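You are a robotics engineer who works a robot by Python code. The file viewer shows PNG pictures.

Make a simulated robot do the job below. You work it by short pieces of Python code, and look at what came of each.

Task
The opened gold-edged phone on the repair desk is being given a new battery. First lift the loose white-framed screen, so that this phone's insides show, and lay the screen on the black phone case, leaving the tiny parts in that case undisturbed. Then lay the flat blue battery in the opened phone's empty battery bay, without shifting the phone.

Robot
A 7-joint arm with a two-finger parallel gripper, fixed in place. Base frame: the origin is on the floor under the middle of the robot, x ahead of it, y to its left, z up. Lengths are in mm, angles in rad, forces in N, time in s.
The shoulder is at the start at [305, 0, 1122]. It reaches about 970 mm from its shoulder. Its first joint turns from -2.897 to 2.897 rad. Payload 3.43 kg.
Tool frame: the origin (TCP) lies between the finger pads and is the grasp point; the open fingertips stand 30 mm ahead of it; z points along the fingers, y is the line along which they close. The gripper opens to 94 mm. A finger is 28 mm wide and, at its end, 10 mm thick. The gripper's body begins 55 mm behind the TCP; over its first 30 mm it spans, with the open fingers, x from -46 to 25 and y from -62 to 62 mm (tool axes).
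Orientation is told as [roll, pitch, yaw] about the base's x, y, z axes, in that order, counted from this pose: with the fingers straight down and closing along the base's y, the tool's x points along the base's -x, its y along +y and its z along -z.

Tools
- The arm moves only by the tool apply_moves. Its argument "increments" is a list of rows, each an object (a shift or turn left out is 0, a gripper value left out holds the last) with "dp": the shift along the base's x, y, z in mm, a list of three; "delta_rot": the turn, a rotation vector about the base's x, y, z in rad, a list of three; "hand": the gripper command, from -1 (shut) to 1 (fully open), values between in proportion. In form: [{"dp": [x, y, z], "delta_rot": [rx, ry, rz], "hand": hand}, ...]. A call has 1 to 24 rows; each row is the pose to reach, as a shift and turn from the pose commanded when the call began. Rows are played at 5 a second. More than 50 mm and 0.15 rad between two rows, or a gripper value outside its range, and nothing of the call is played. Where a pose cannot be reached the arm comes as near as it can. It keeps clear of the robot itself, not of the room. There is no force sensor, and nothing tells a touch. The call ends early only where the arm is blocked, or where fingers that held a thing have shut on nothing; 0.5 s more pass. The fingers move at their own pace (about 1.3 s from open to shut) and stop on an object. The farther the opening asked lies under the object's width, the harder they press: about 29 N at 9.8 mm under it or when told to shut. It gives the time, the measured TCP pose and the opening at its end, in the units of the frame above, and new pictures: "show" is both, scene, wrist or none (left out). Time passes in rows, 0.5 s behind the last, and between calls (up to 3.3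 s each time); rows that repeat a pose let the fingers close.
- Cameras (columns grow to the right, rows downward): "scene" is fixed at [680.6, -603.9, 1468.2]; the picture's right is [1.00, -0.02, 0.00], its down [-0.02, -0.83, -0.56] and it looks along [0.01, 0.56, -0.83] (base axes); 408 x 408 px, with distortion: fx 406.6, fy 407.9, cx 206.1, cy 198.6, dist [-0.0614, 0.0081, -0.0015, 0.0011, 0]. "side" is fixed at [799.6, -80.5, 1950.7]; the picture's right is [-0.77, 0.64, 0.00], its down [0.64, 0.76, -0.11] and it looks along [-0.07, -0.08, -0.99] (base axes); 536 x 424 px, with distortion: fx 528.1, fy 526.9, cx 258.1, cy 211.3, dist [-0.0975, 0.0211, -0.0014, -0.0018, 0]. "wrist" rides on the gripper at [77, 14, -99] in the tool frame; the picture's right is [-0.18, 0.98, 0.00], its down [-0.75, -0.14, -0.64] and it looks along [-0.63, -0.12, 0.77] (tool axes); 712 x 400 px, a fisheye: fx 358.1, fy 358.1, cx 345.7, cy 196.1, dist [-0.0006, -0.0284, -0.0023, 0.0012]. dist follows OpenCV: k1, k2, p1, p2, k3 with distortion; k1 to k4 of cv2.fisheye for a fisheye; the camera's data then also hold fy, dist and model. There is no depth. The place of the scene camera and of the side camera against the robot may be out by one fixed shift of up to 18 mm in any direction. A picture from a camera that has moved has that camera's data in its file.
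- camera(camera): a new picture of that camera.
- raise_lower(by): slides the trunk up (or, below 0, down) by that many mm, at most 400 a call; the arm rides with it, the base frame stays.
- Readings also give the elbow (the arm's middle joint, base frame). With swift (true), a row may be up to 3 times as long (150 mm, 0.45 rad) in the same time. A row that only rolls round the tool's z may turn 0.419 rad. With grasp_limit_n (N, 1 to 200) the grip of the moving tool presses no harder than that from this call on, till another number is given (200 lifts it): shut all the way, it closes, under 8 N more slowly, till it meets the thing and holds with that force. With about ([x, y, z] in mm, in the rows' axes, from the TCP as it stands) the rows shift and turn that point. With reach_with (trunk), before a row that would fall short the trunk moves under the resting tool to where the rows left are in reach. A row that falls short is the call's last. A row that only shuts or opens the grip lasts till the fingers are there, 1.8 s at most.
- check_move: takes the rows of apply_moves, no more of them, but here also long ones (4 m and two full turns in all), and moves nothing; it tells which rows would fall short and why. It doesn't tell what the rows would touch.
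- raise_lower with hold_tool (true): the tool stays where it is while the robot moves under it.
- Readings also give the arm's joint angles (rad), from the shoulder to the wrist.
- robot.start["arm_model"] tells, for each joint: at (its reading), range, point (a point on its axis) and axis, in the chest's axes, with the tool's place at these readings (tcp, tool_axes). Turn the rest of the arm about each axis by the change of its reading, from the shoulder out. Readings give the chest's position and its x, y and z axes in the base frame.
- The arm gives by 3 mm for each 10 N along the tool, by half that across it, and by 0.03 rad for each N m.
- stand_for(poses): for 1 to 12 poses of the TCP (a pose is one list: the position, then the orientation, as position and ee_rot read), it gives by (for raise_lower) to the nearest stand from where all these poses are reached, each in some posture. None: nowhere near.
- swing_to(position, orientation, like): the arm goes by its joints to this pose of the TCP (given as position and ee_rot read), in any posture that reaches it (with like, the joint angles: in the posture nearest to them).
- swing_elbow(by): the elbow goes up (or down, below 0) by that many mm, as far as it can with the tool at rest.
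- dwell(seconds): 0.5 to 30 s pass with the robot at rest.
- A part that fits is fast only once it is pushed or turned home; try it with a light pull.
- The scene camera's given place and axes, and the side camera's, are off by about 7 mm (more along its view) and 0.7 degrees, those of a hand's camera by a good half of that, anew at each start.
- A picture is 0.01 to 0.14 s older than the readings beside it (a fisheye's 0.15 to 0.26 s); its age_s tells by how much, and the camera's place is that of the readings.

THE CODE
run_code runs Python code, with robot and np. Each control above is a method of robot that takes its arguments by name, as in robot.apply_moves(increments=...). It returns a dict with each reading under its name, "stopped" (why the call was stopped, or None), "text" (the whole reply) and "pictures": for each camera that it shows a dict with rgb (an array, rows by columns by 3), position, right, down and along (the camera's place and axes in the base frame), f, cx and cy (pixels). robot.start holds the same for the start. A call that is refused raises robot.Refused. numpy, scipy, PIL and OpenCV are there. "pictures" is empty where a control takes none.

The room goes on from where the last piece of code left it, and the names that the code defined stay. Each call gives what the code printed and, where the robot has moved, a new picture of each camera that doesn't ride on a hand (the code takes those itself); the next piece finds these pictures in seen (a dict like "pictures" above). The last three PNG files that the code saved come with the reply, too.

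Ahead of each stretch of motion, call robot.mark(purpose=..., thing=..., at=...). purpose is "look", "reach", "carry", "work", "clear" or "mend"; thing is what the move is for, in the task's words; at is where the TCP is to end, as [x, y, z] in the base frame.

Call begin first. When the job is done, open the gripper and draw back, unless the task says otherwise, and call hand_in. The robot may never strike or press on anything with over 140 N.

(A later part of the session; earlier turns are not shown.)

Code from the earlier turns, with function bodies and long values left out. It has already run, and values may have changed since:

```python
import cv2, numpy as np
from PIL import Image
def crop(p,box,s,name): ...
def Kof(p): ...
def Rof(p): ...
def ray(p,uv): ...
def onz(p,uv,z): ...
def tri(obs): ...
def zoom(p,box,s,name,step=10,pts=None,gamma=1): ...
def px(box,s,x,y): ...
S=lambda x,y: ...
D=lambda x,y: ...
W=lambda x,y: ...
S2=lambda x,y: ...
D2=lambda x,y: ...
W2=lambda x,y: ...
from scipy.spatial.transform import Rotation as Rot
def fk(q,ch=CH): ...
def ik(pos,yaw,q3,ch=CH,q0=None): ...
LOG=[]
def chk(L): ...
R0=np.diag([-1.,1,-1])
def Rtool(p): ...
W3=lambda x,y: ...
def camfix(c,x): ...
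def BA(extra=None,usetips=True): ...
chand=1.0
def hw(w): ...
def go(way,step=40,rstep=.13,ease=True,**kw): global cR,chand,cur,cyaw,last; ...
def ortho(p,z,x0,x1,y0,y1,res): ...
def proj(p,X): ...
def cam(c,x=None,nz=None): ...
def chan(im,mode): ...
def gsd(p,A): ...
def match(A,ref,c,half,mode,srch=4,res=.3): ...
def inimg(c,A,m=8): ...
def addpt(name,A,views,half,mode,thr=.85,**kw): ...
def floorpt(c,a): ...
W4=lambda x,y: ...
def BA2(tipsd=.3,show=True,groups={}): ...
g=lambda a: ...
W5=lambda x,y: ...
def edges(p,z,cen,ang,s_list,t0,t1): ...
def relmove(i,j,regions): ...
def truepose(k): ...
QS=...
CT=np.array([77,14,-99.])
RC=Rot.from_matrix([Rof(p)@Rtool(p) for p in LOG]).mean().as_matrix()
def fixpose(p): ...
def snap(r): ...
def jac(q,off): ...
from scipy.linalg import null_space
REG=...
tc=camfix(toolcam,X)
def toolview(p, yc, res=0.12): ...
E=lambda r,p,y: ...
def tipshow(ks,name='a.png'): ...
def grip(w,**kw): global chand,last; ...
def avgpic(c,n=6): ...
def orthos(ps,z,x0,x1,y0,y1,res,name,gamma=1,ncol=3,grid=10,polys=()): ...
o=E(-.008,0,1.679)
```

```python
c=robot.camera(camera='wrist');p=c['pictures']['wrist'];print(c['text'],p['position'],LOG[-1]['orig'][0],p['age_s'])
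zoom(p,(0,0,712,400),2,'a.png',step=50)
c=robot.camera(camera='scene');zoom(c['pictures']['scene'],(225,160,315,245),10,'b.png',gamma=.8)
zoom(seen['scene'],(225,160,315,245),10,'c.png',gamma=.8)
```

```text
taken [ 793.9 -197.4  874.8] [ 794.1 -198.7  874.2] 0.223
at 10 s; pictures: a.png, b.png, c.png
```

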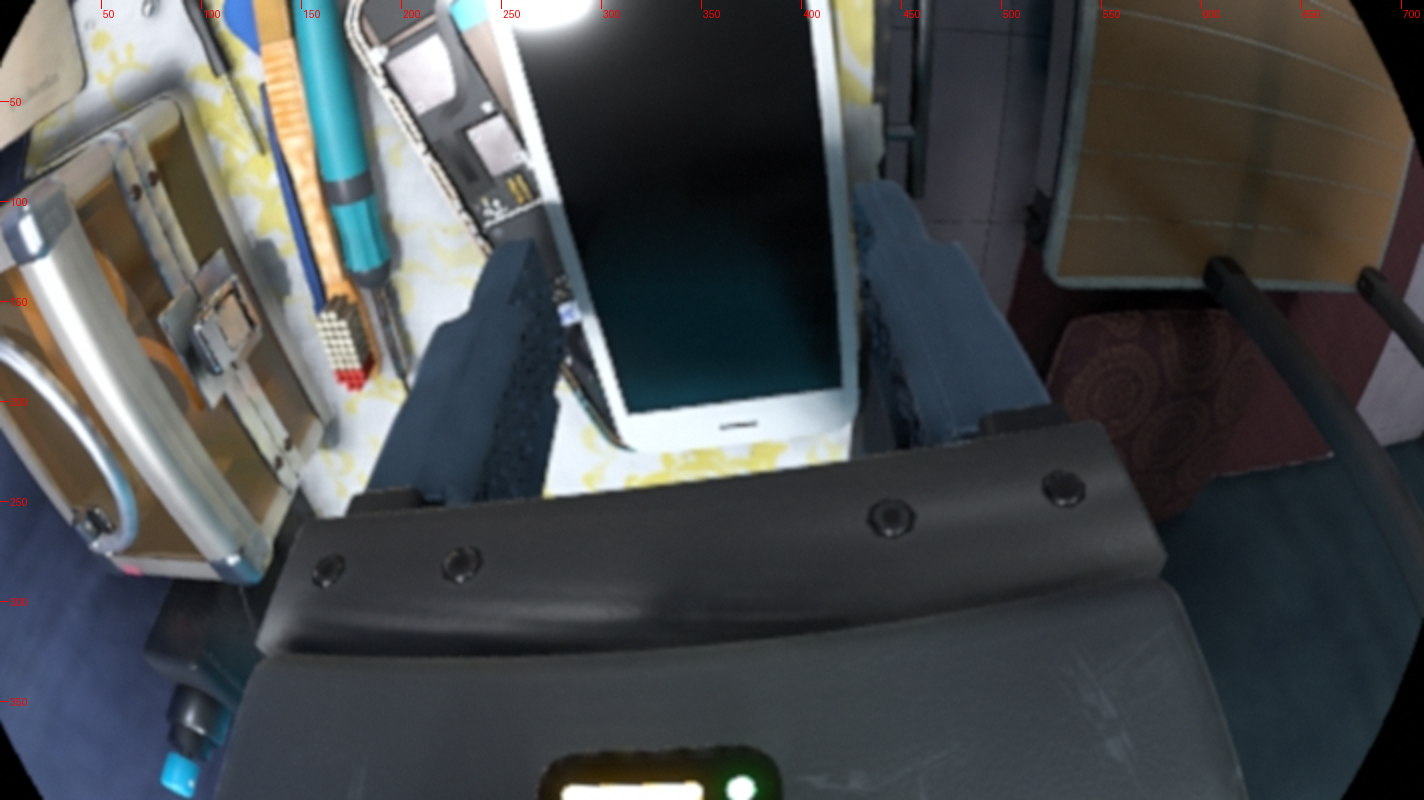

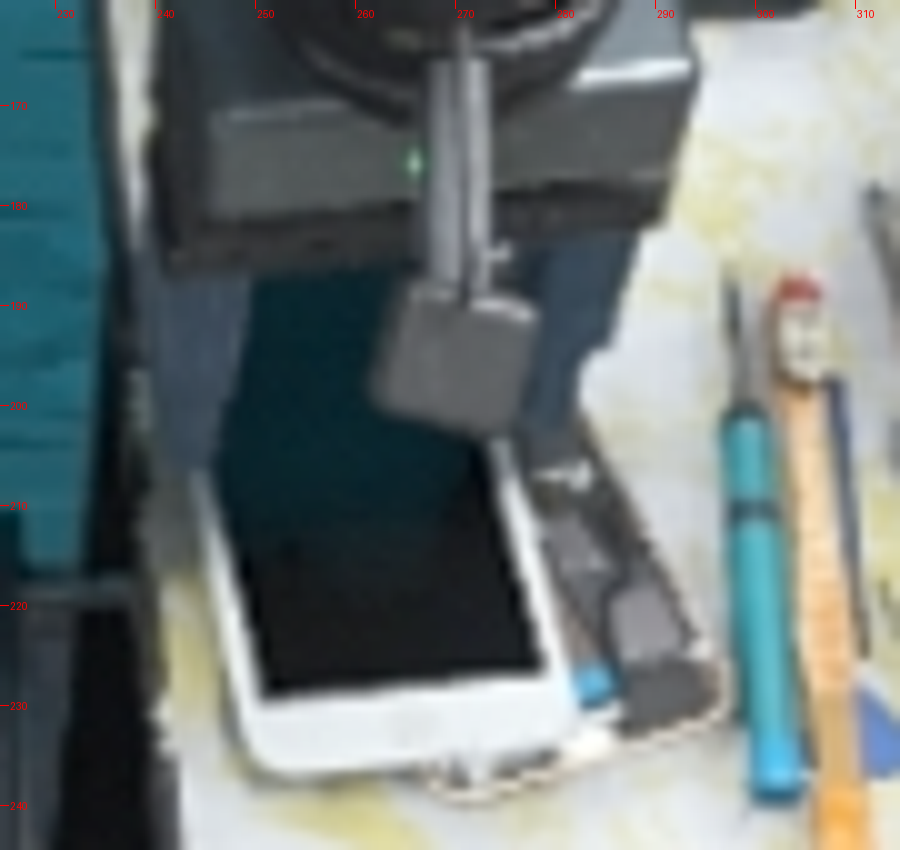

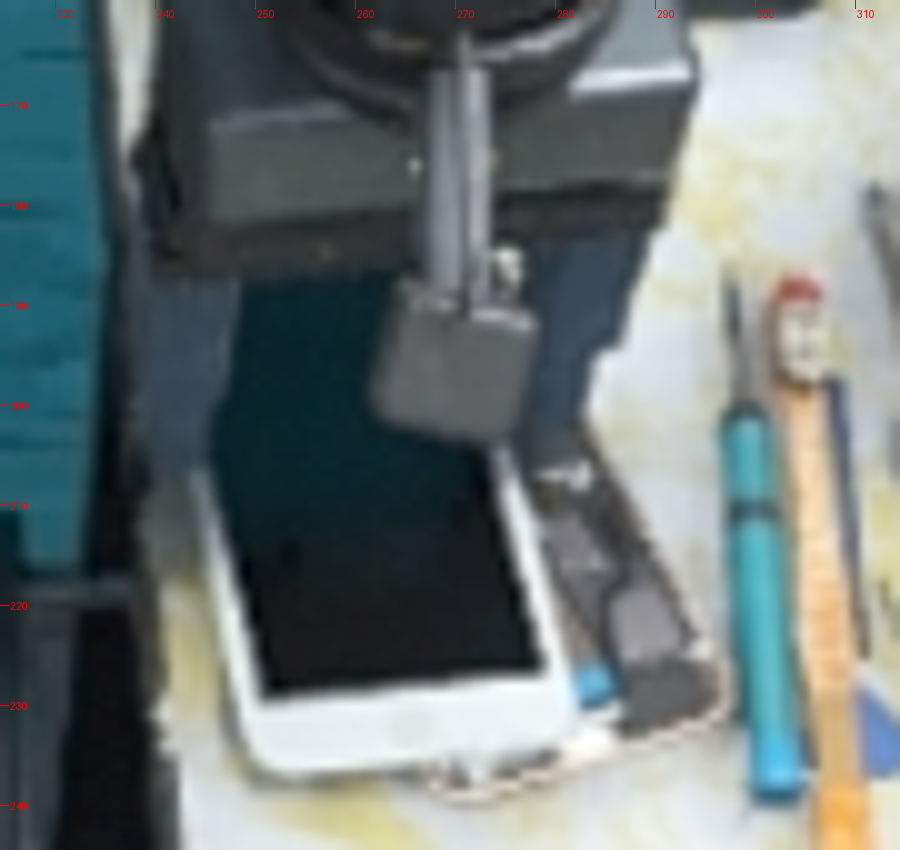

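```python
p['tcp']=p['position']-(Rof(p).T@RC)@CT+np.array([2.8,1.2,1.0]);p['rpy']=Rot.from_matrix(Rof(p).T@RC@R0).as_euler('xyz');p['w']=65;print(p['tcp'],p['rpy'])
fixpose(p);LOG.append(p)
REG2=[((182,5,265,110),720.8),((45,15,85,55),716.2),((120,35,143,80),717),((270,222,410,235),716.2),((520,10,680,150),150),((475,8,515,85),0)]
relmove(2,9,REG2)
def foot(k,w,th=10):
    t,e=truepose(k);Rt=Rot.from_euler('xyz',e/1000).as_matrix()@R0
    return [t+np.array([[14,s*w/2,30],[14,s*(w/2+th),30],[-14,s*(w/2+th),30],[-14,s*w/2,30]])@Rt.T for s in(-1,1)]
orthos([cam(c) for c in(1,2,9)],723,815,885,-200,-60,.15,'a.png',gamma=.7,ncol=3,polys=foot(4,77.6))
```

```text
[ 803.1  -118.4   776.64] [-0.    0.    1.67]
n 80 med 0.35608085038485626 corr [-2.52 -0.04 -1.19] [ 1.65 -1.04  3.04]
2 [ 800.13 -123.07  786.09] [   1.6    -4.31 1674.49]
9 [ 800.49 -118.27  775.57] [  -4.5     1.24 1675.9 ]
at 10 s; pictures: a.png
```

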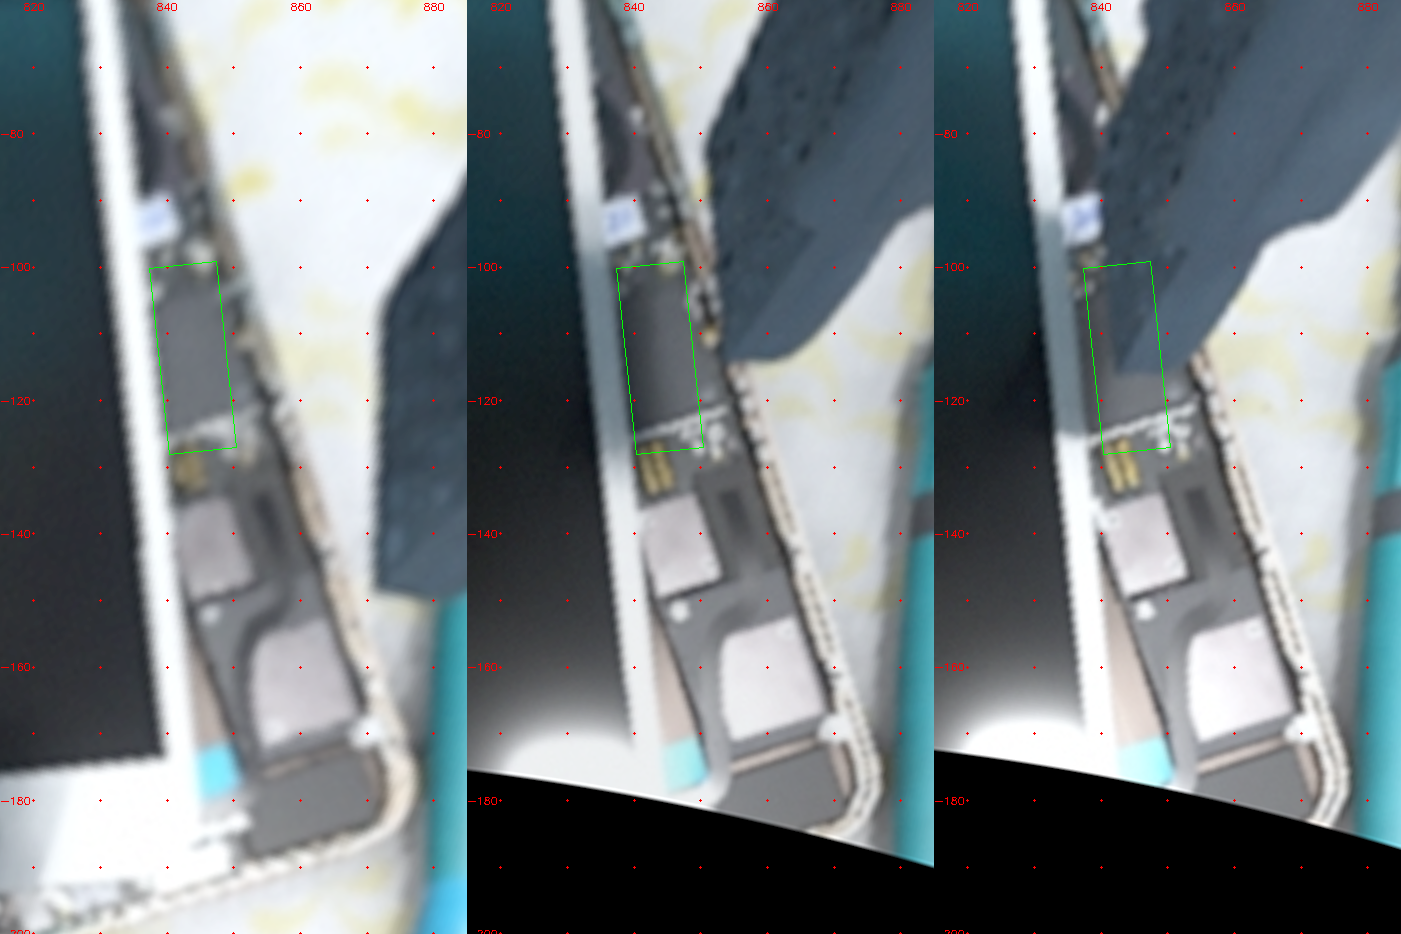

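```python
def linefit(p,z,cen,ang,ss,t0,t1,sign,across=True):
    e=np.array([np.cos(ang),np.sin(ang),0]);n=np.array([np.sin(ang),-np.cos(ang),0])
    if not across: e,n=n,e
    ts=np.arange(t0,t1,.1);out=[]
    for s in ss:
        uv=proj(p,np.array([cen[0],cen[1],z])+e*s+ts[:,None]*n).astype(np.float32)
        v=cv2.remap(p['rgb'].astype(np.float32),uv[None,:,0],uv[None,:,1],cv2.INTER_CUBIC)[0].mean(1)
        gg=np.gradient(cv2.GaussianBlur(v[None],(0,0),3)[0])*sign;out.append(ts[gg.argmax()])
    out=np.array(out);ss=np.array(ss);c=np.polyfit(ss,out,1)
    for _ in range(3):
        r=out-np.polyval(c,ss);ok=abs(r)<max(.25,2*np.median(abs(r)));c=np.polyfit(ss[ok],out[ok],1)
    return np.array([c[1],c[0]*1000,np.std(r[ok])])
sc=np.array([802.25,-118.9,724.25])
for k in (2,4,7,9):
    ss=np.arange(-35,52,2.)
    print(k,'R',linefit(cam(k),724.25,sc,1.679,ss,26,33,1),'L',linefit(cam(k),724.25,sc,1.679,ss,-35,-27,-1),'far',linefit(cam(k),724.25,sc,1.679,np.arange(-25,25,2.),53,64,1,False),'outer',linefit(cam(k),724.25,sc,1.679,ss,32,37,-1)[0],linefit(cam(k),724.25,sc,1.679,ss,-39,-33,1)[0])
```

```text
2 R [31.09 -1.56  0.08] L [-31.07   0.17   0.08] far [ 59.   -11.8    0.15] outer 35.63874300439502 -35.53685607489448
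4 R [31.11 -1.51  0.07] L [-31.14   1.01   0.09] far [ 58.81 -13.65   0.12] outer 35.49143849303738 -35.58819883059215
7 R [30.34  0.62  0.08] L [-32.09   0.58   0.08] far [ 59.54 -10.22   0.19] outer 34.73311885259951 -36.46651613858452
9 R [29.85 10.24  0.08] L [-32.77  10.36   0.09] far [ 59.49 -22.3    0.13] outer 34.30728302229843 -37.40213404003066
at 10 s; pictures: none, as the robot has not moved
```

```python
robot.mark(purpose='mend',thing='white-framed screen',at=[801,-129.6,751])
o=E(-.04,0.003,1.671)
go([([801,-127,770],o,76.5),([801,-129.6,765],o,None),([801,-129.6,761],o,None),([801,-129.6,757.5],o,None),([801,-129.6,754.5],o,None),([801,-129.6,752],o,None),([801,-129.6,750.3],o,None)],grasp_limit_n=6)
snap(last);relmove(6,10,REG);tipshow([6,10])
def tipz(k):
    t,e=truepose(k);Rt=Rot.from_euler('xyz',e/1000).as_matrix()@R0;w=LOG[k]['w']
    print(k,'tips',[t+Rt@np.array([0,s*w/2,30]) for s in(-1,1)])
for k in(4,5,6,7,10):tipz(k)
```

```text
clock: 11.8
position: [800.2, -129.7, 752.0]
ee_rot: [-0.038, 0.005, 1.677]
gripper_width: 76.8
joint angles: [-0.646, 1.18, 1.656, 1.829, 2.009, 1.573, 0.271]
elbow: [626.5, 192.2, 966.6]
joints allow a turn about the tool's z of: [2.793, -3.491]
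trunk travel left (down, up): [-237.0, 253.0]
chest position: [309.5, -4.0, 1124.8]
chest axes: [[1.0, 0.0001, -0.0035], [0.0, 1.0, 0.0025], [0.0035, -0.0025, 1.0]]
n 56 med 0.26803181508905993 corr [-1.24  0.22  0.44] [1.68 2.26 0.39]
6 [ 800.97 -118.09  754.05] [ -14.19   -1.39 1675.37]
10 [ 799.26 -129.33  752.58] [ -40.4     4.37 1675.06]
4 tips [array([ 838.9 , -114.18,  723.92]), array([ 761.74, -122.41,  723.89])]
5 tips [array([ 838.92, -114.17,  723.81]), array([ 761.85, -122.32,  723.33])]
6 tips [array([ 840.12, -113.94,  724.61]), array([ 762.66, -122.07,  723.51])]
7 tips [array([ 836.29, -114.58,  724.51]), array([ 765.98, -121.97,  723.77])]
10 tips [array([ 838.64, -125.33,  724.16]), array([ 762.32, -133.33,  721.05])]
at 12 s; pictures: scene, side, w.png, a.png
```

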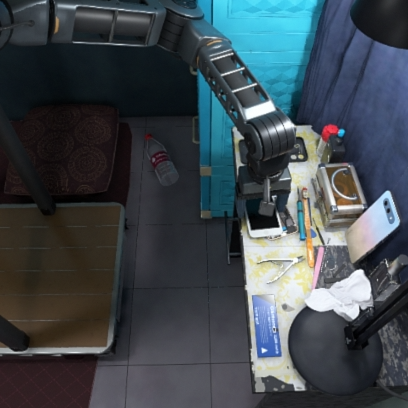

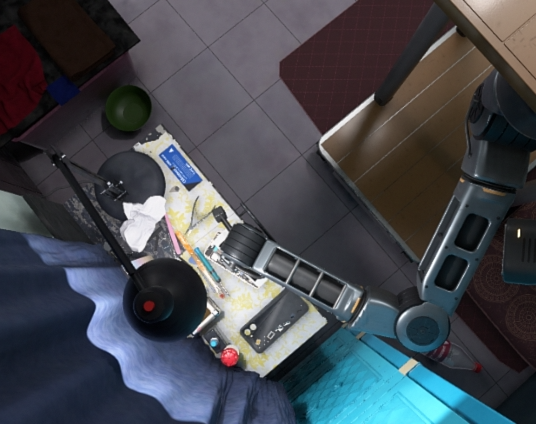

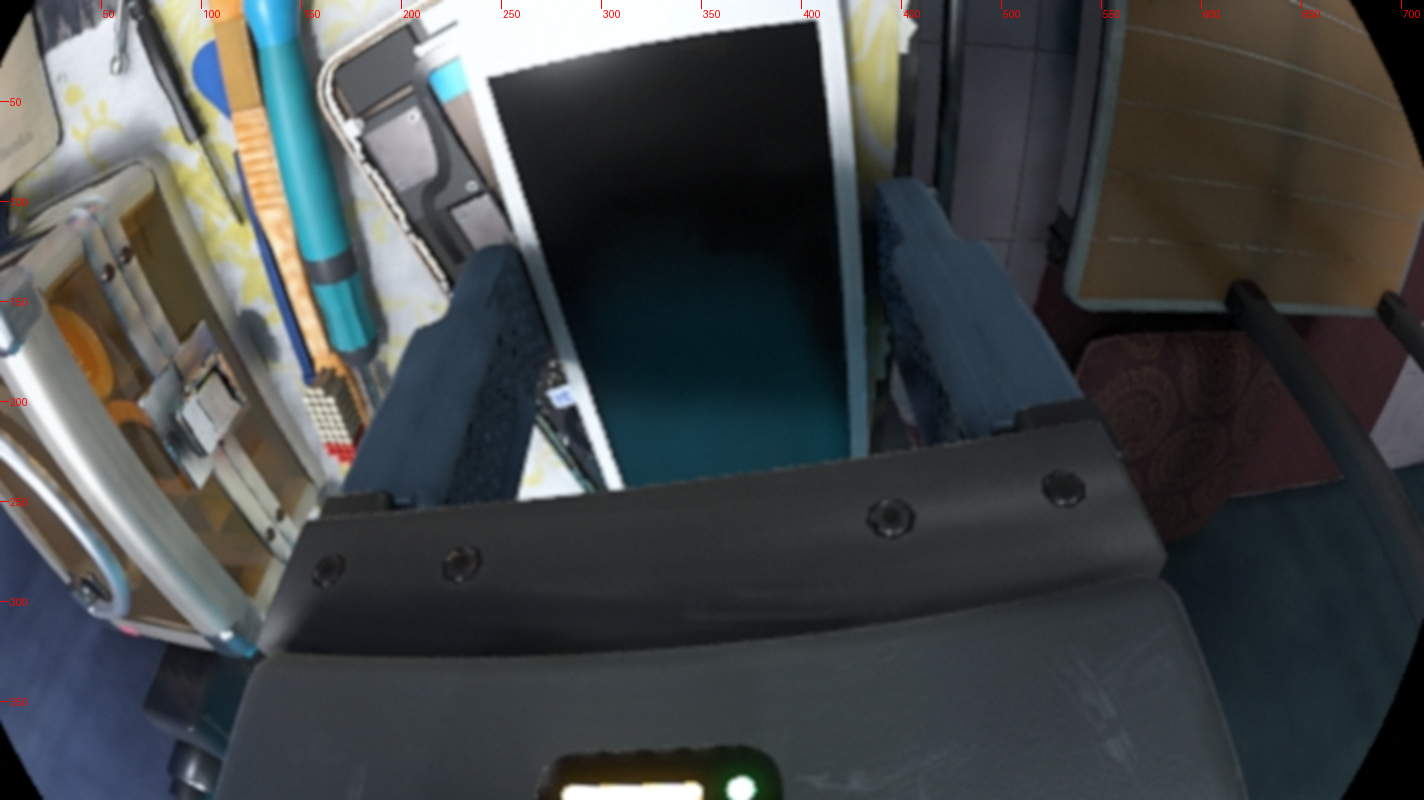

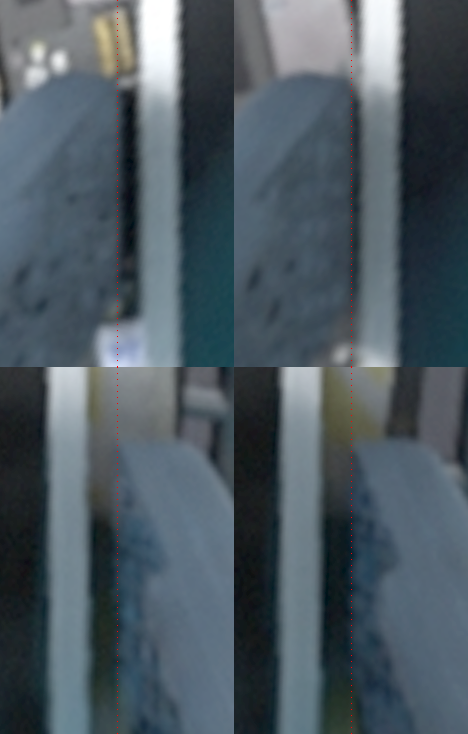

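```python
go([([801.2,-129.6,751.9],E(-.035,0.003,1.671),None)])
snap(last);relmove(10,11,REG);tipz(11)
grip(58,grasp_limit_n=6)
snap(last);relmove(11,12,REG);tipz(12);tipshow([7,10,11,12])
```

```text
clock: 12.1
position: [800.1, -129.6, 751.9]
ee_rot: [-0.04, 0.005, 1.675]
gripper_width: 76.9
joint angles: [-0.646, 1.18, 1.658, 1.831, 2.011, 1.571, 0.271]
elbow: [626.5, 192.2, 966.6]
joints allow a turn about the tool's z of: [2.793, -3.491]
trunk travel left (down, up): [-237.0, 253.0]
chest position: [309.6, -4.0, 1124.7]
chest axes: [[1.0, 0.0, -0.0035], [0.0, 1.0, 0.0025], [0.0035, -0.0025, 1.0]]
n 59 med 0.11590564083982713 corr [-1.42  0.32  0.7 ] [-0.68  3.08  1.39]
10 [ 799.26 -129.33  752.58] [ -40.4     4.37 1675.06]
11 [ 799.08 -129.38  752.56] [ -44.54    6.73 1673.93]
11 tips [array([ 838.64, -125.48,  724.3 ]), array([ 762.22, -133.41,  720.87])]
clock: 13.3
position: [801.8, -130.8, 752.8]
ee_rot: [-0.038, 0.005, 1.675]
gripper_width: 70.7
joint angles: [-0.646, 1.182, 1.656, 1.827, 2.007, 1.573, 0.272]
elbow: [626.5, 192.2, 966.6]
joints allow a turn about the tool's z of: [2.793, -3.491]
trunk travel left (down, up): [-237.0, 253.0]
chest position: [309.6, -4.0, 1124.7]
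chest axes: [[1.0, 0.0, -0.0035], [0.0, 1.0, 0.0025], [0.0035, -0.0025, 1.0]]
n 68 med 0.24013751700420016 corr [-0.74  1.78 -0.73] [0.05 2.85 2.74]
11 [ 799.08 -129.38  752.56] [ -44.54    6.73 1673.93]
12 [ 801.45 -129.04  752.08] [ -41.22    5.13 1675.  ]
12 tips [array([ 837.82, -125.39,  723.56]), array([ 767.57, -132.75,  720.65])]
at 13 s; pictures: scene, side, w.png, a.png
```

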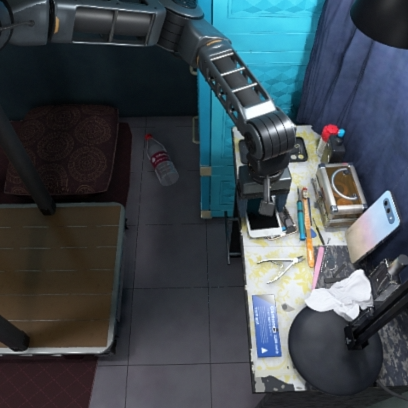

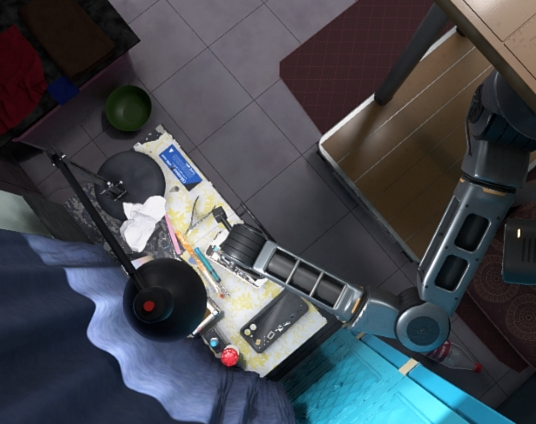

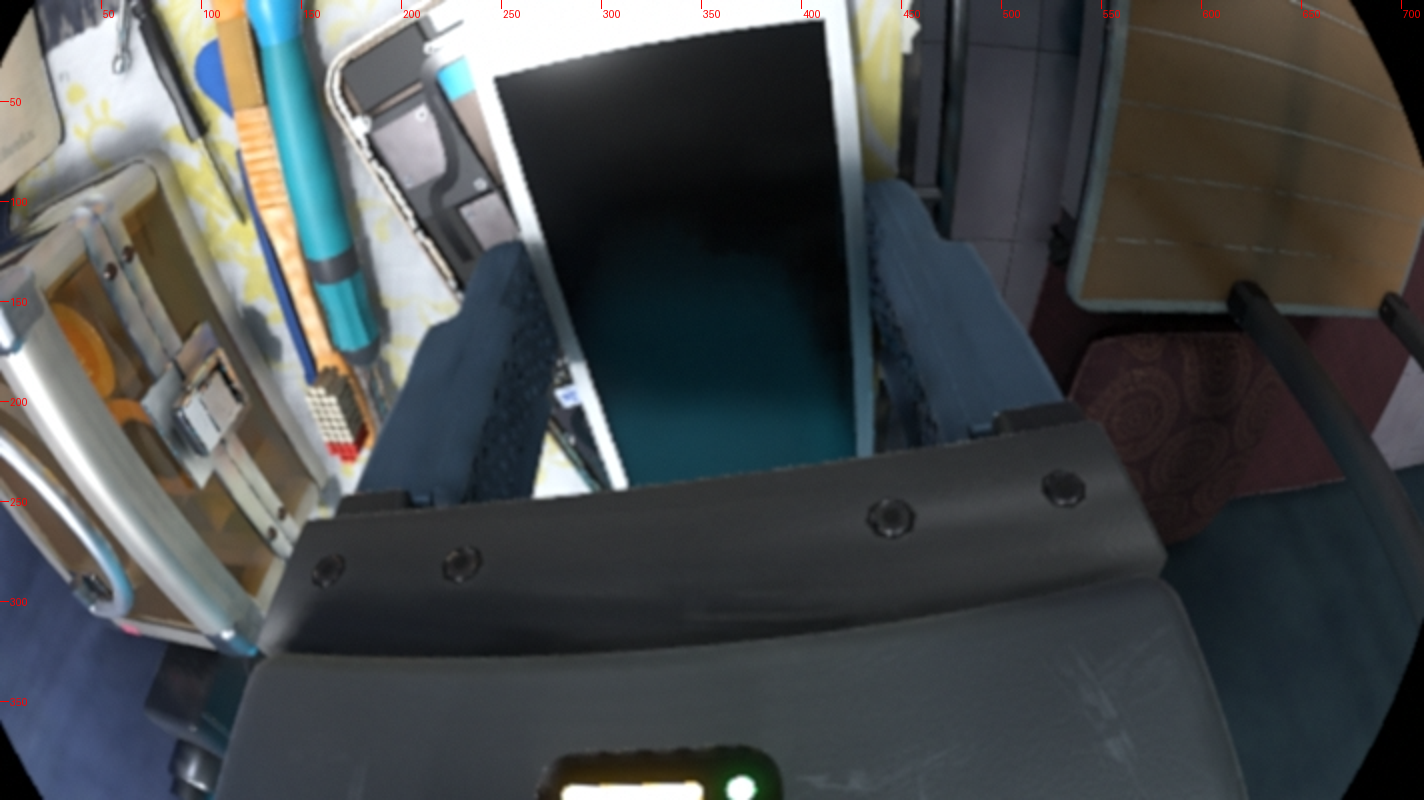

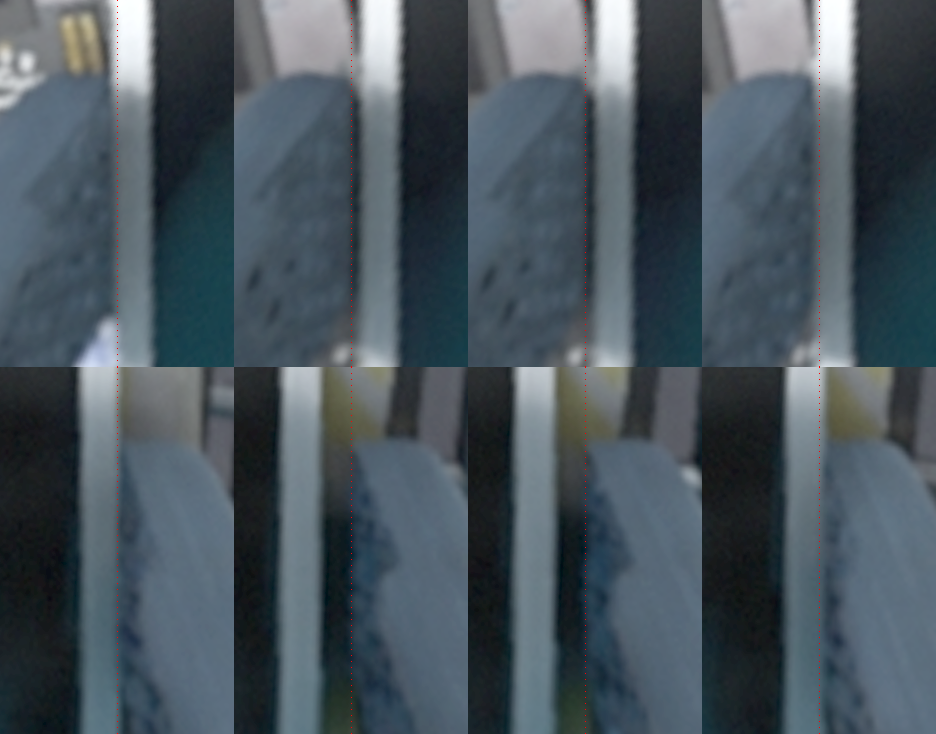

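```python
robot.mark(purpose='carry',thing='white-framed screen',at=[838.8,36.6,754])
o=E(-.035,0.003,1.671)
go([([801.2,-129.6,754.5],o,None),([801.2,-129.6,758.5],o,None)])
snap(last)
def inhand(p):
    t=dict(tc);t['rgb']=p['rgb'];ss=np.arange(-40,38,2.)
    # tool frame, plane z=29; e=+x, n=-y
    return linefit(t,29,(0,0),0,ss,27,34,1),linefit(t,29,(0,0),0,ss,-35,-27,-1),linefit(t,29,(0,0),0,np.arange(-25,25,2.),42,55,1,False)
print(inhand(LOG[12]));print(inhand(LOG[13]))
```

```text
clock: 14.1
position: [799.9, -128.6, 759.5]
ee_rot: [-0.037, 0.004, 1.675]
gripper_width: 70.7
joint angles: [-0.644, 1.189, 1.649, 1.836, 1.995, 1.581, 0.267]
elbow: [626.3, 194.7, 969.4]
joints allow a turn about the tool's z of: [2.618, -3.491]
trunk travel left (down, up): [-237.0, 253.0]
chest position: [309.6, -4.0, 1124.7]
chest axes: [[1.0, 0.0001, -0.0035], [0.0, 1.0, 0.0025], [0.0035, -0.0025, 1.0]]
(array([31.12, -4.29,  0.09]), array([-31.25,  -2.86,   0.07]), array([48.74, 13.23,  0.07]))
(array([31.12, -4.39,  0.09]), array([-31.27,  -3.44,   0.07]), array([48.75, 13.38,  0.06]))
at 14 s; pictures: scene, side, w.png
```

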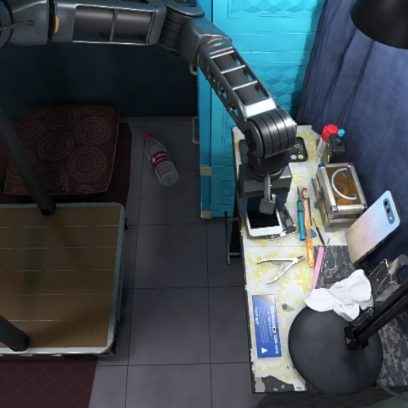

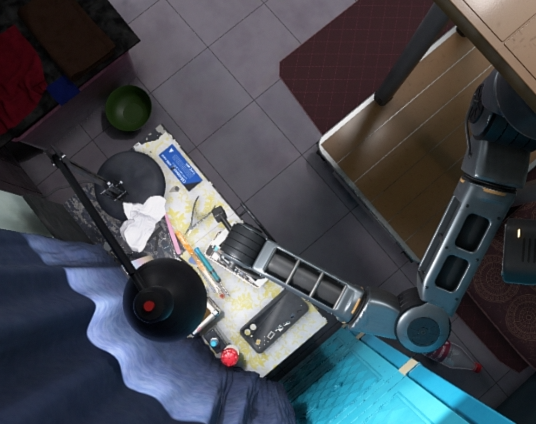

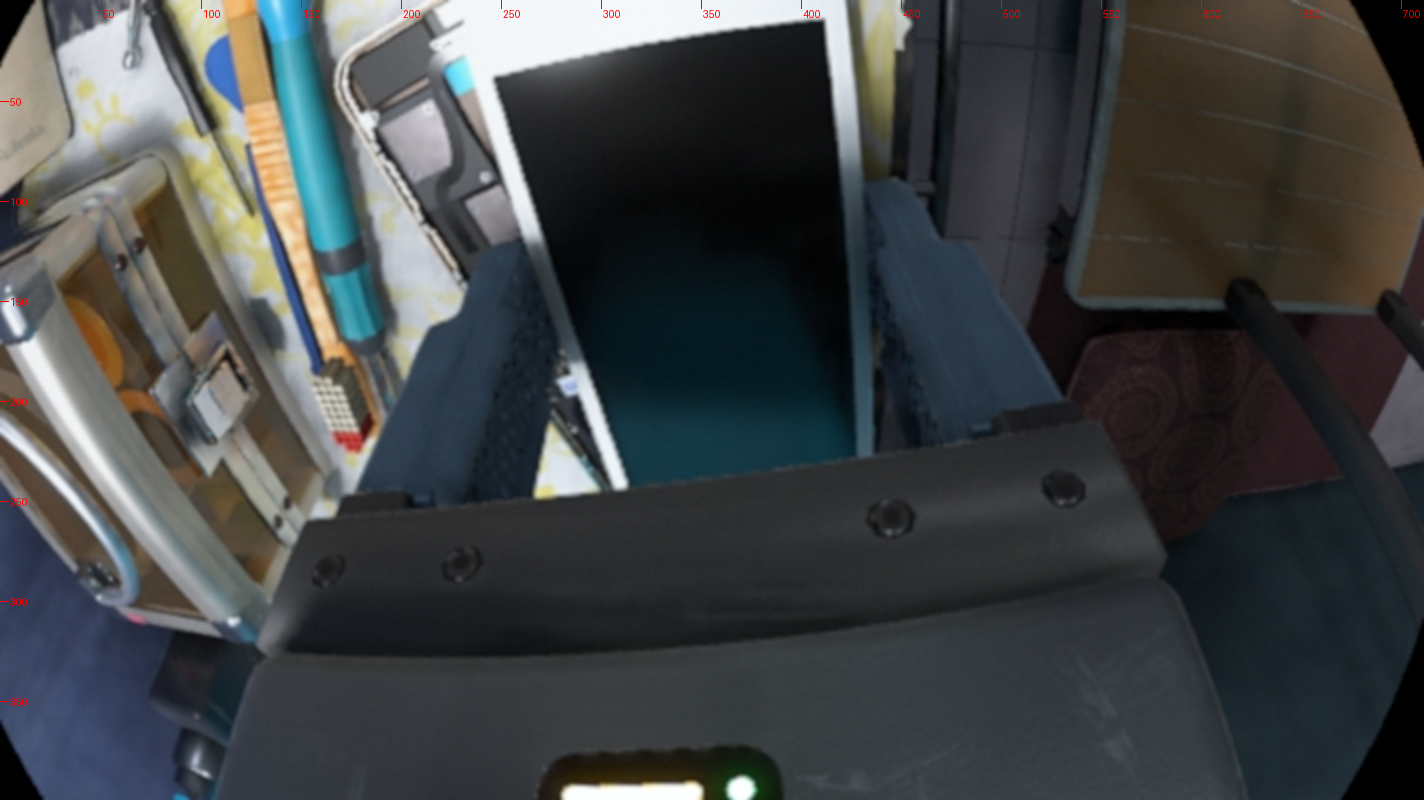

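```python
p=robot.camera(camera='wrist')['pictures']['wrist'];print(inhand(p));zoom(p,(0,0,712,400),2,'a.png',step=50)
```

```text
(array([31.12, -4.87,  0.08]), array([-31.28,  -3.07,   0.08]), array([48.76, 13.23,  0.06]))
at 14 s; pictures: a.png
```

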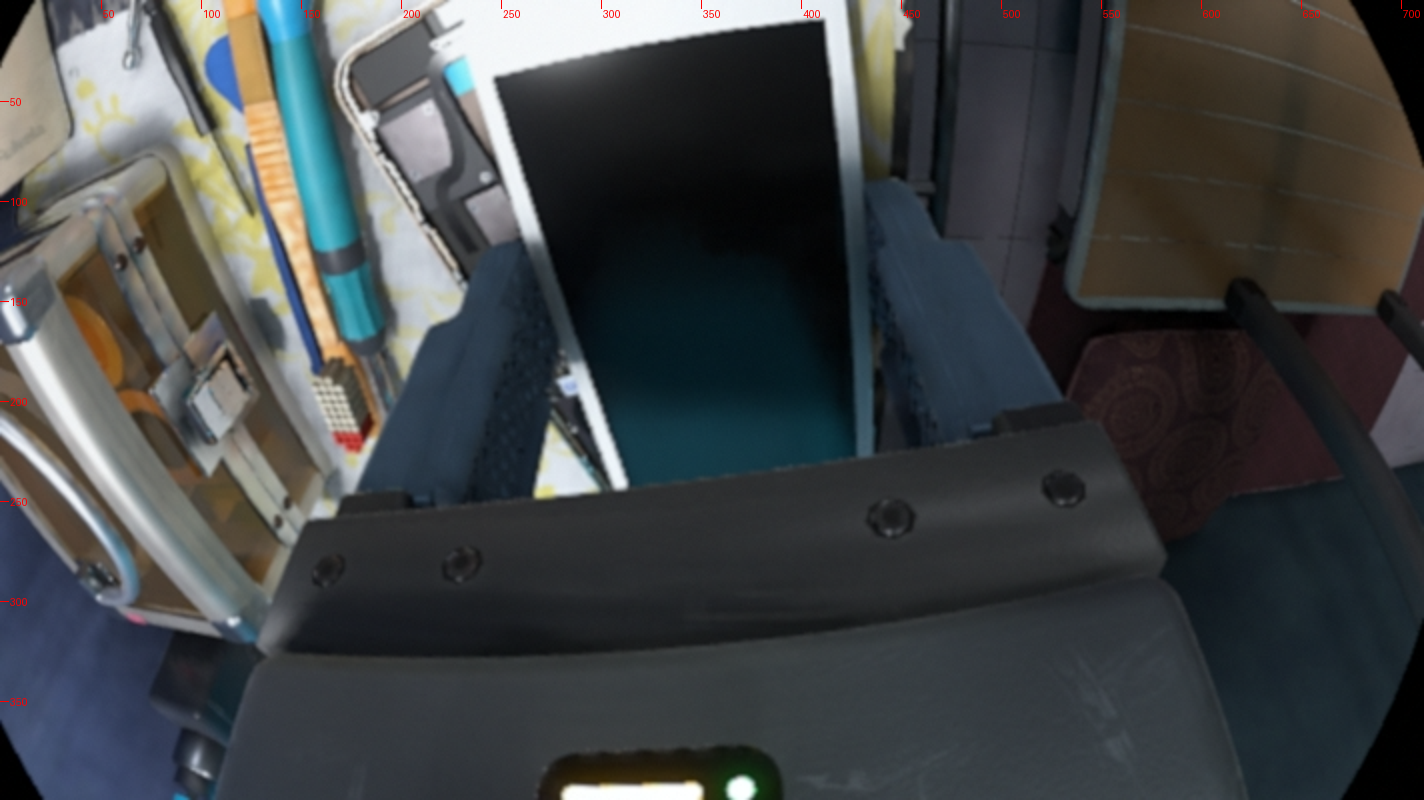

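```python
zoom(seen['scene'],(160,0,260,225),5,'a.png',gamma=.6)
zoom(seen['side'],(320,280,536,424),5,'b.png',gamma=.7)
for z in (700,900,1000): print(z,onz(cam('side'),[(418,362),(515,423)],z))
qn=np.array(last['joint angles']);ch=np.array(last['chest position'])
for q3 in(1.5,1.65,1.8):
    q,c=ik(np.array([839.4,46.4,760]),-.136,q3,ch,qn);pts=fk(q,ch)[2];d=pts[4]-pts[5];d/=np.linalg.norm(d)
    print(q,'elbow',pts[3],'fore',pts[4],pts[4]+d*100)
chk([[801,-129,766,1.67],[839.4,46.4,766,-.136],[839.4,46.4,752,-.136],[839.4,46.4,790,-.136],[810,-170,820,1.75]]);
```

```text
700 [[655.27 339.05 700.  ]
 [571.46 605.76 700.  ]]
900 [[677.13 272.75 900.  ]
 [606.67 496.95 900.  ]]
1000 [[ 688.06  239.6  1000.  ]
 [ 624.28  442.55 1000.  ]]
[-0.93  1.08  1.5   1.71  2.05  1.7   2.54] elbow [550.56 260.56 935.28] fore [659.61 208.73 932.56] [586.07 275.16 919.21]
[-0.93  1.23  1.65  1.71  1.92  1.54  2.47] elbow [564.03 278.57 986.19] fore [669.61 222.1  970.34] [600.18 294.04 972.54]
[-0.9   1.39  1.8   1.71  1.79  1.37  2.42] elbow [ 579.88  285.03 1041.57] fore [ 681.37  226.91 1011.43] [ 616.78  300.82 1030.54]
[[801, -129, 766, 1.67], [839.4, 46.4, 766, -0.136], [839.4, 46.4, 752, -0.136], [839.4, 46.4, 790, -0.136], [810, -170, 820, 1.75]] 
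   every row is in reach
at 14 s; pictures: scene, side, a.png, b.png
```

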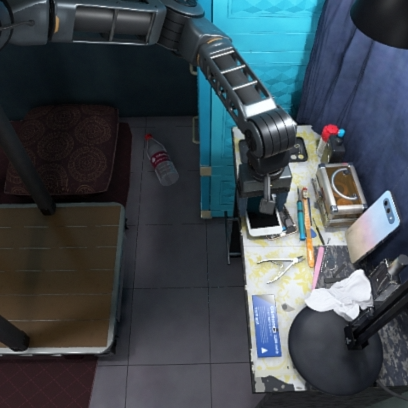

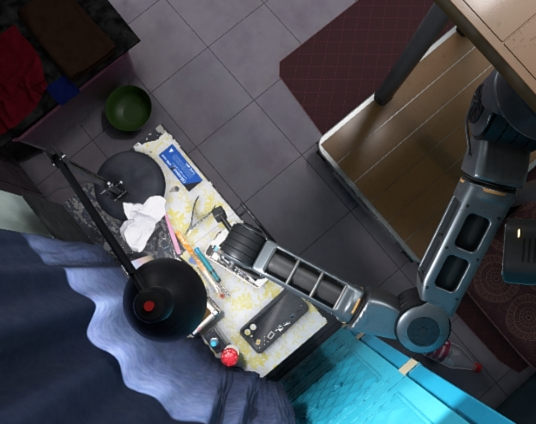

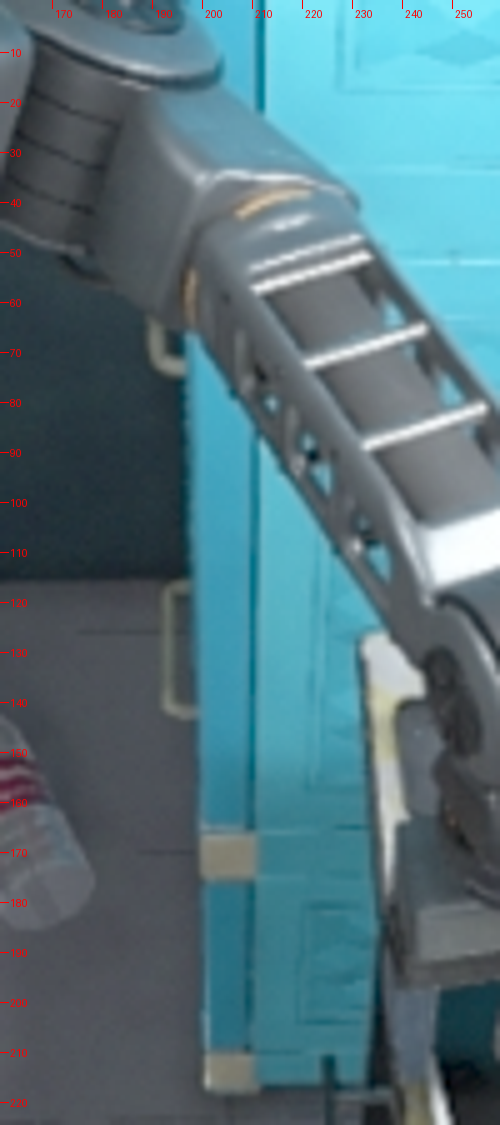

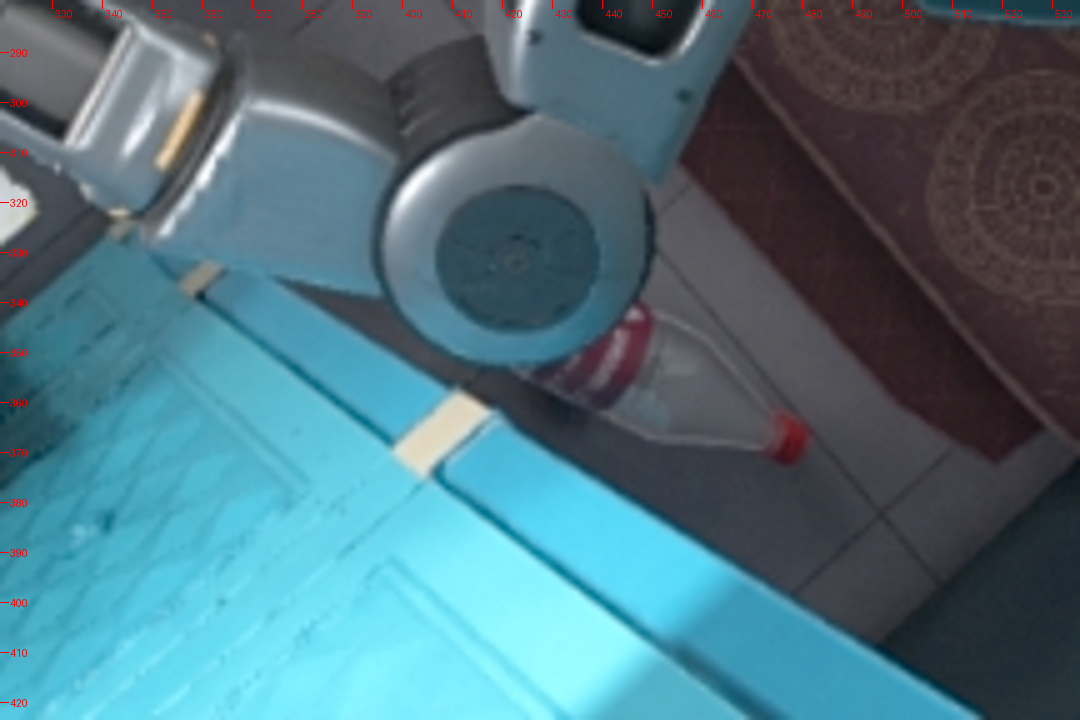

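```python
def sim(q,dpos,dyaw,n=20,drift=0):
    q=np.array(q,float)
    for i in range(n):
        J=jac(q,np.zeros(3));N=null_space(J)[:,0];N*=np.sign(N[2])
        q=q+np.linalg.pinv(J)@np.r_[np.array(dpos)/1000,0,0,dyaw]/n+N*drift/n
    return q
print(sim(QS[1],[16,53,-55],.129),QS[2])
def clear(q):
    pts=fk(q,ch)[2];d=(pts[4]-pts[5])[:2];d/=np.linalg.norm(d);v=np.array([673,285])-pts[4][:2];return pts[3],abs(d[0]*v[1]-d[1]*v[0])
for q3 in(1.65,1.5,1.42,1.35):
    qa,_=ik(fk(qn,ch)[0],1.671,q3,ch,qn)
    for dr in(0,.15):
        qb=sim(qa,[38,176,0],-1.81,drift=dr);print(q3,qa[5].round(2),fk(qa,ch)[2][3],'->',qb,*clear(qb))
```

```text
[-0.65  1.16  1.56  1.84  1.96  1.69  0.3 ] [-0.648, 1.222, 1.606, 1.843, 1.918, 1.634, 0.274]
1.65 1.59 [632.63 186.71 976.13] -> [-0.91  1.41  1.82  1.73  1.77  1.35  2.41] [ 579.95  287.26 1050.09] 31.080507418881787
1.65 1.59 [632.63 186.71 976.13] -> [-0.89  1.47  1.88  1.73  1.72  1.28  2.4 ] [ 586.55  285.74 1072.65] 27.376745650214033
1.5 1.76 [611.21 171.24 921.3 ] -> [-0.93  1.3   1.71  1.73  1.86  1.47  2.44] [ 568.33  285.3  1010.45] 39.912142215503245
1.5 1.76 [611.21 171.24 921.3 ] -> [-0.92  1.36  1.77  1.73  1.81  1.4   2.42] [ 574.61  287.51 1033.19] 34.485452749816275
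1.42 1.84 [600.02 159.   896.15] -> [-0.94  1.24  1.66  1.73  1.91  1.54  2.46] [562.57 281.77 990.08] 45.67630701428269
1.42 1.84 [600.02 159.   896.15] -> [-0.93  1.31  1.72  1.73  1.86  1.47  2.44] [ 568.59  285.9  1012.6 ] 39.37941632756134
1.35 1.9 [590.71 146.87 876.84] -> [-0.94  1.19  1.61  1.73  1.95  1.59  2.48] [557.81 277.39 972.85] 51.26859151360431
1.35 1.9 [590.71 146.87 876.84] -> [-0.94  1.26  1.67  1.73  1.9   1.52  2.46] [563.58 283.14 995.04] 44.22553818615169
at 14 s; pictures: none, as the robot has not moved
```

```python
print(onz(cam('scene'),[(200,217.7),(211,217.7)],0),onz(cam('side'),[(342,325),(349,319.5)],0))
D=np.array([38,176,0.])
for s in(.55,.65,.75):
    qm=sim(qn,D*s,-1.81*s,drift=.1);print(s,qm,*clear(qm))
    for q3 in(1.45,1.35,1.3):
        qa,_=ik(fk(qm,ch)[0],1.671-1.81*s,q3,ch,qm);qb=sim(qa,D*(1-s)+[0,0,-6],-1.81*(1-s),drift=.12);print('   ',q3,qa[5].round(2),fk(qa,ch)[2][3],'->',qb,*clear(qb))
ch0=ch.copy()
for dz in(100,150,200):
    ch=ch0+[0,0,dz];qa=sim(qn,[0,0,-dz],0);qb=sim(qa,D,-1.81,drift=.15);print(dz,qb,*clear(qb),sim(qb,[-50,-425,-10],1.7))
ch=ch0
```

```text
[[669.49 290.82   0.  ]
 [715.89 289.61   0.  ]] [[704.89 284.47   0.  ]
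 [672.17 285.92   0.  ]]
0.55 [-0.81  1.37  1.79  1.8   1.82  1.37  1.43] [ 603.74  257.46 1033.47] 35.75260784426986
    1.45 1.79 [568.91 218.22 907.82] -> [-0.94  1.18  1.62  1.72  1.96  1.58  2.49] [557.81 275.44 969.28] 52.30399184020556
    1.35 1.88 [559.15 199.35 879.55] -> [-0.94  1.1   1.53  1.72  2.03  1.67  2.53] [550.13 265.03 941.09] 63.37500459054151
    1.3 1.92 [554.8  189.29 867.29] -> [-0.94  1.06  1.49  1.72  2.07  1.71  2.55] [546.67 258.8  927.94] 69.35590217368869
0.65 [-0.84  1.39  1.8   1.79  1.79  1.35  1.65] [ 598.21  265.87 1040.2 ] 35.10274260799863
    1.45 1.78 [563.1  226.91 909.84] -> [-0.94  1.16  1.59  1.72  1.98  1.61  2.5 ] [555.72 272.95 961.61] 55.102088491500865
    1.35 1.87 [554.09 208.02 881.64] -> [-0.94  1.07  1.51  1.72  2.06  1.7   2.54] [548.05 261.27 933.03] 66.97262711067583
    1.3 1.91 [550.12 197.96 869.39] -> [-0.93  1.03  1.46  1.72  2.1   1.74  2.57] [544.63 254.42 919.82] 73.35145545568494
0.75 [-0.86  1.4   1.82  1.77  1.76  1.33  1.88] [ 592.91  273.36 1046.39] 33.828137499395794
    1.45 1.78 [557.57 235.22 912.32] -> [-0.94  1.14  1.57  1.72  2.    1.63  2.51] [553.66 270.3  954.13] 57.98430694536827
    1.35 1.86 [549.31 216.42 884.22] -> [-0.94  1.05  1.48  1.72  2.08  1.72  2.56] [546.03 257.34 925.22] 70.66936977641956
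    1.3 1.9 [545.72 206.39 871.98] -> [-0.93  1.01  1.44  1.72  2.12  1.76  2.58] [542.66 249.86 911.98] 77.44809429985584
100 [-0.83  1.39  2.05  1.57  1.72  1.08  2.46] [ 597.66  264.7  1134.66] 31.049157083308444 [-0.    1.13  1.7   1.32  2.02  1.34  0.17]
150 [-0.78  1.34  2.12  1.47  1.73  0.99  2.49] [ 604.18  248.72 1162.57] 36.65748156824432 [0.03 1.07 1.72 1.21 2.05 1.26 0.21]
200 [-0.74  1.28  2.18  1.36  1.73  0.91  2.53] [ 608.24  229.83 1185.74] 46.498688638401006 [0.09 1.01 1.73 1.07 2.06 1.18 0.26]
at 14 s; pictures: none, as the robot has not moved
```

```python
off=np.array([800,-129.4,759])-fk(qn,ch)[0];print(off)
_,Rn,_=fk(qn,ch)
Rz=Rot.from_rotvec([0,0,1.675]).as_matrix()
cor=np.array([[a+10.2,b,-28.5] for a in(-76,76) for b in(-35,35)])@Rz.T@Rn
for q3 in(1.3,1.45,1.6):
    qb,_=ik(np.array([836,15,785.])-off,-.1,q3,ch,qn);print(qb)
    for s in np.linspace(0,1,9)[1:]:
        q=qn+(qb-qn)*s;t,R,pts=fk(q,ch);c=t+off+cor@R.T
        print('  ',t+off,'minz %.1f maxx %.0f'%(c[:,2].min(),c[:,0].max()),'elbow d %.0f fore %.0f'%(np.linalg.norm(pts[3][:2]-[670,288]),clear(q)[1]))
```

```text
[ 0.73  1.23 -3.42]
[-0.84  0.95  1.3   1.77  2.17  1.9   2.51]
   [ 808.41 -115.6   764.13] minz 734.8 maxx 854 elbow d 105 fore 49
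   [ 815.98 -100.36  768.85] minz 738.8 maxx 879 elbow d 105 fore 57
   [822.57 -83.78 773.08] minz 742.5 maxx 899 elbow d 106 fore 65
   [828.02 -65.96 776.76] minz 745.4 maxx 915 elbow d 109 fore 73
   [832.21 -47.02 779.84] minz 747.9 maxx 925 elbow d 113 fore 79
   [835.01 -27.1  782.26] minz 750.2 maxx 929 elbow d 119 fore 85
   [836.31  -6.37 783.99] minz 752.3 maxx 927 elbow d 125 fore 90
   [836.  15. 785.] minz 754.1 maxx 926 elbow d 132 fore 93
[-0.87  1.09  1.45  1.77  2.03  1.76  2.43]
   [ 807.33 -113.15  762.74] minz 733.5 maxx 852 elbow d 102 fore 46
   [813.93 -96.29 766.36] minz 736.3 maxx 876 elbow d 99 fore 52
   [819.76 -78.86 769.85] minz 739.1 maxx 895 elbow d 97 fore 57
   [824.78 -60.92 773.2 ] minz 742.0 maxx 911 elbow d 97 fore 61
   [828.94 -42.51 776.4 ] minz 744.9 maxx 921 elbow d 99 fore 64
   [832.22 -23.69 779.43] minz 747.9 maxx 926 elbow d 102 fore 66
   [834.58  -4.5  782.3 ] minz 751.0 maxx 925 elbow d 106 fore 68
   [836.  15. 785.] minz 754.1 maxx 926 elbow d 111 fore 68
[-0.88  1.24  1.6   1.77  1.9   1.6   2.36]
   [ 806.78 -112.06  762.03] minz 732.7 maxx 852 elbow d 99 fore 43
   [812.92 -94.48 765.12] minz 735.0 maxx 874 elbow d 93 fore 46
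   [818.41 -76.66 768.27] minz 737.6 maxx 894 elbow d 89 fore 48
   [823.25 -58.64 771.49] minz 740.4 maxx 909 elbow d 86 fore 49
   [827.44 -40.44 774.78] minz 743.5 maxx 919 elbow d 85 fore 50
   [830.96 -22.08 778.12] minz 746.9 maxx 924 elbow d 86 fore 49
   [833.82  -3.59 781.53] minz 750.4 maxx 924 elbow d 89 fore 49
   [836.  15. 785.] minz 754.1 maxx 926 elbow d 94 fore 47
at 14 s; pictures: none, as the robot has not moved
```

```python
tgt=np.array([839.4,45,773.]);qb,_=ik(tgt-off,-.136,1.25,ch,qn);print(qb)
last=robot.swing_to(position=tgt.tolist(),orientation=[-.035,0.003,-.136],like=qb.tolist());print(last['text'])
cur=tgt;cR=E(-.035,.003,-.136);cyaw=-.136
snap(last);print(inhand(LOG[-1]),len(LOG)-1)
```

```text
[-0.87  0.89  1.25  1.73  2.24  1.92  2.65]
Traceback (most recent call last):
  File "code41", line 3, in <module>
    last=robot.swing_to(position=tgt.tolist(),orientation=[-.035,0.003,-.136],like=qb.tolist());print(last['text'])
Refused: it found no way there; nothing moved
at 14 s; pictures: scene, side
```

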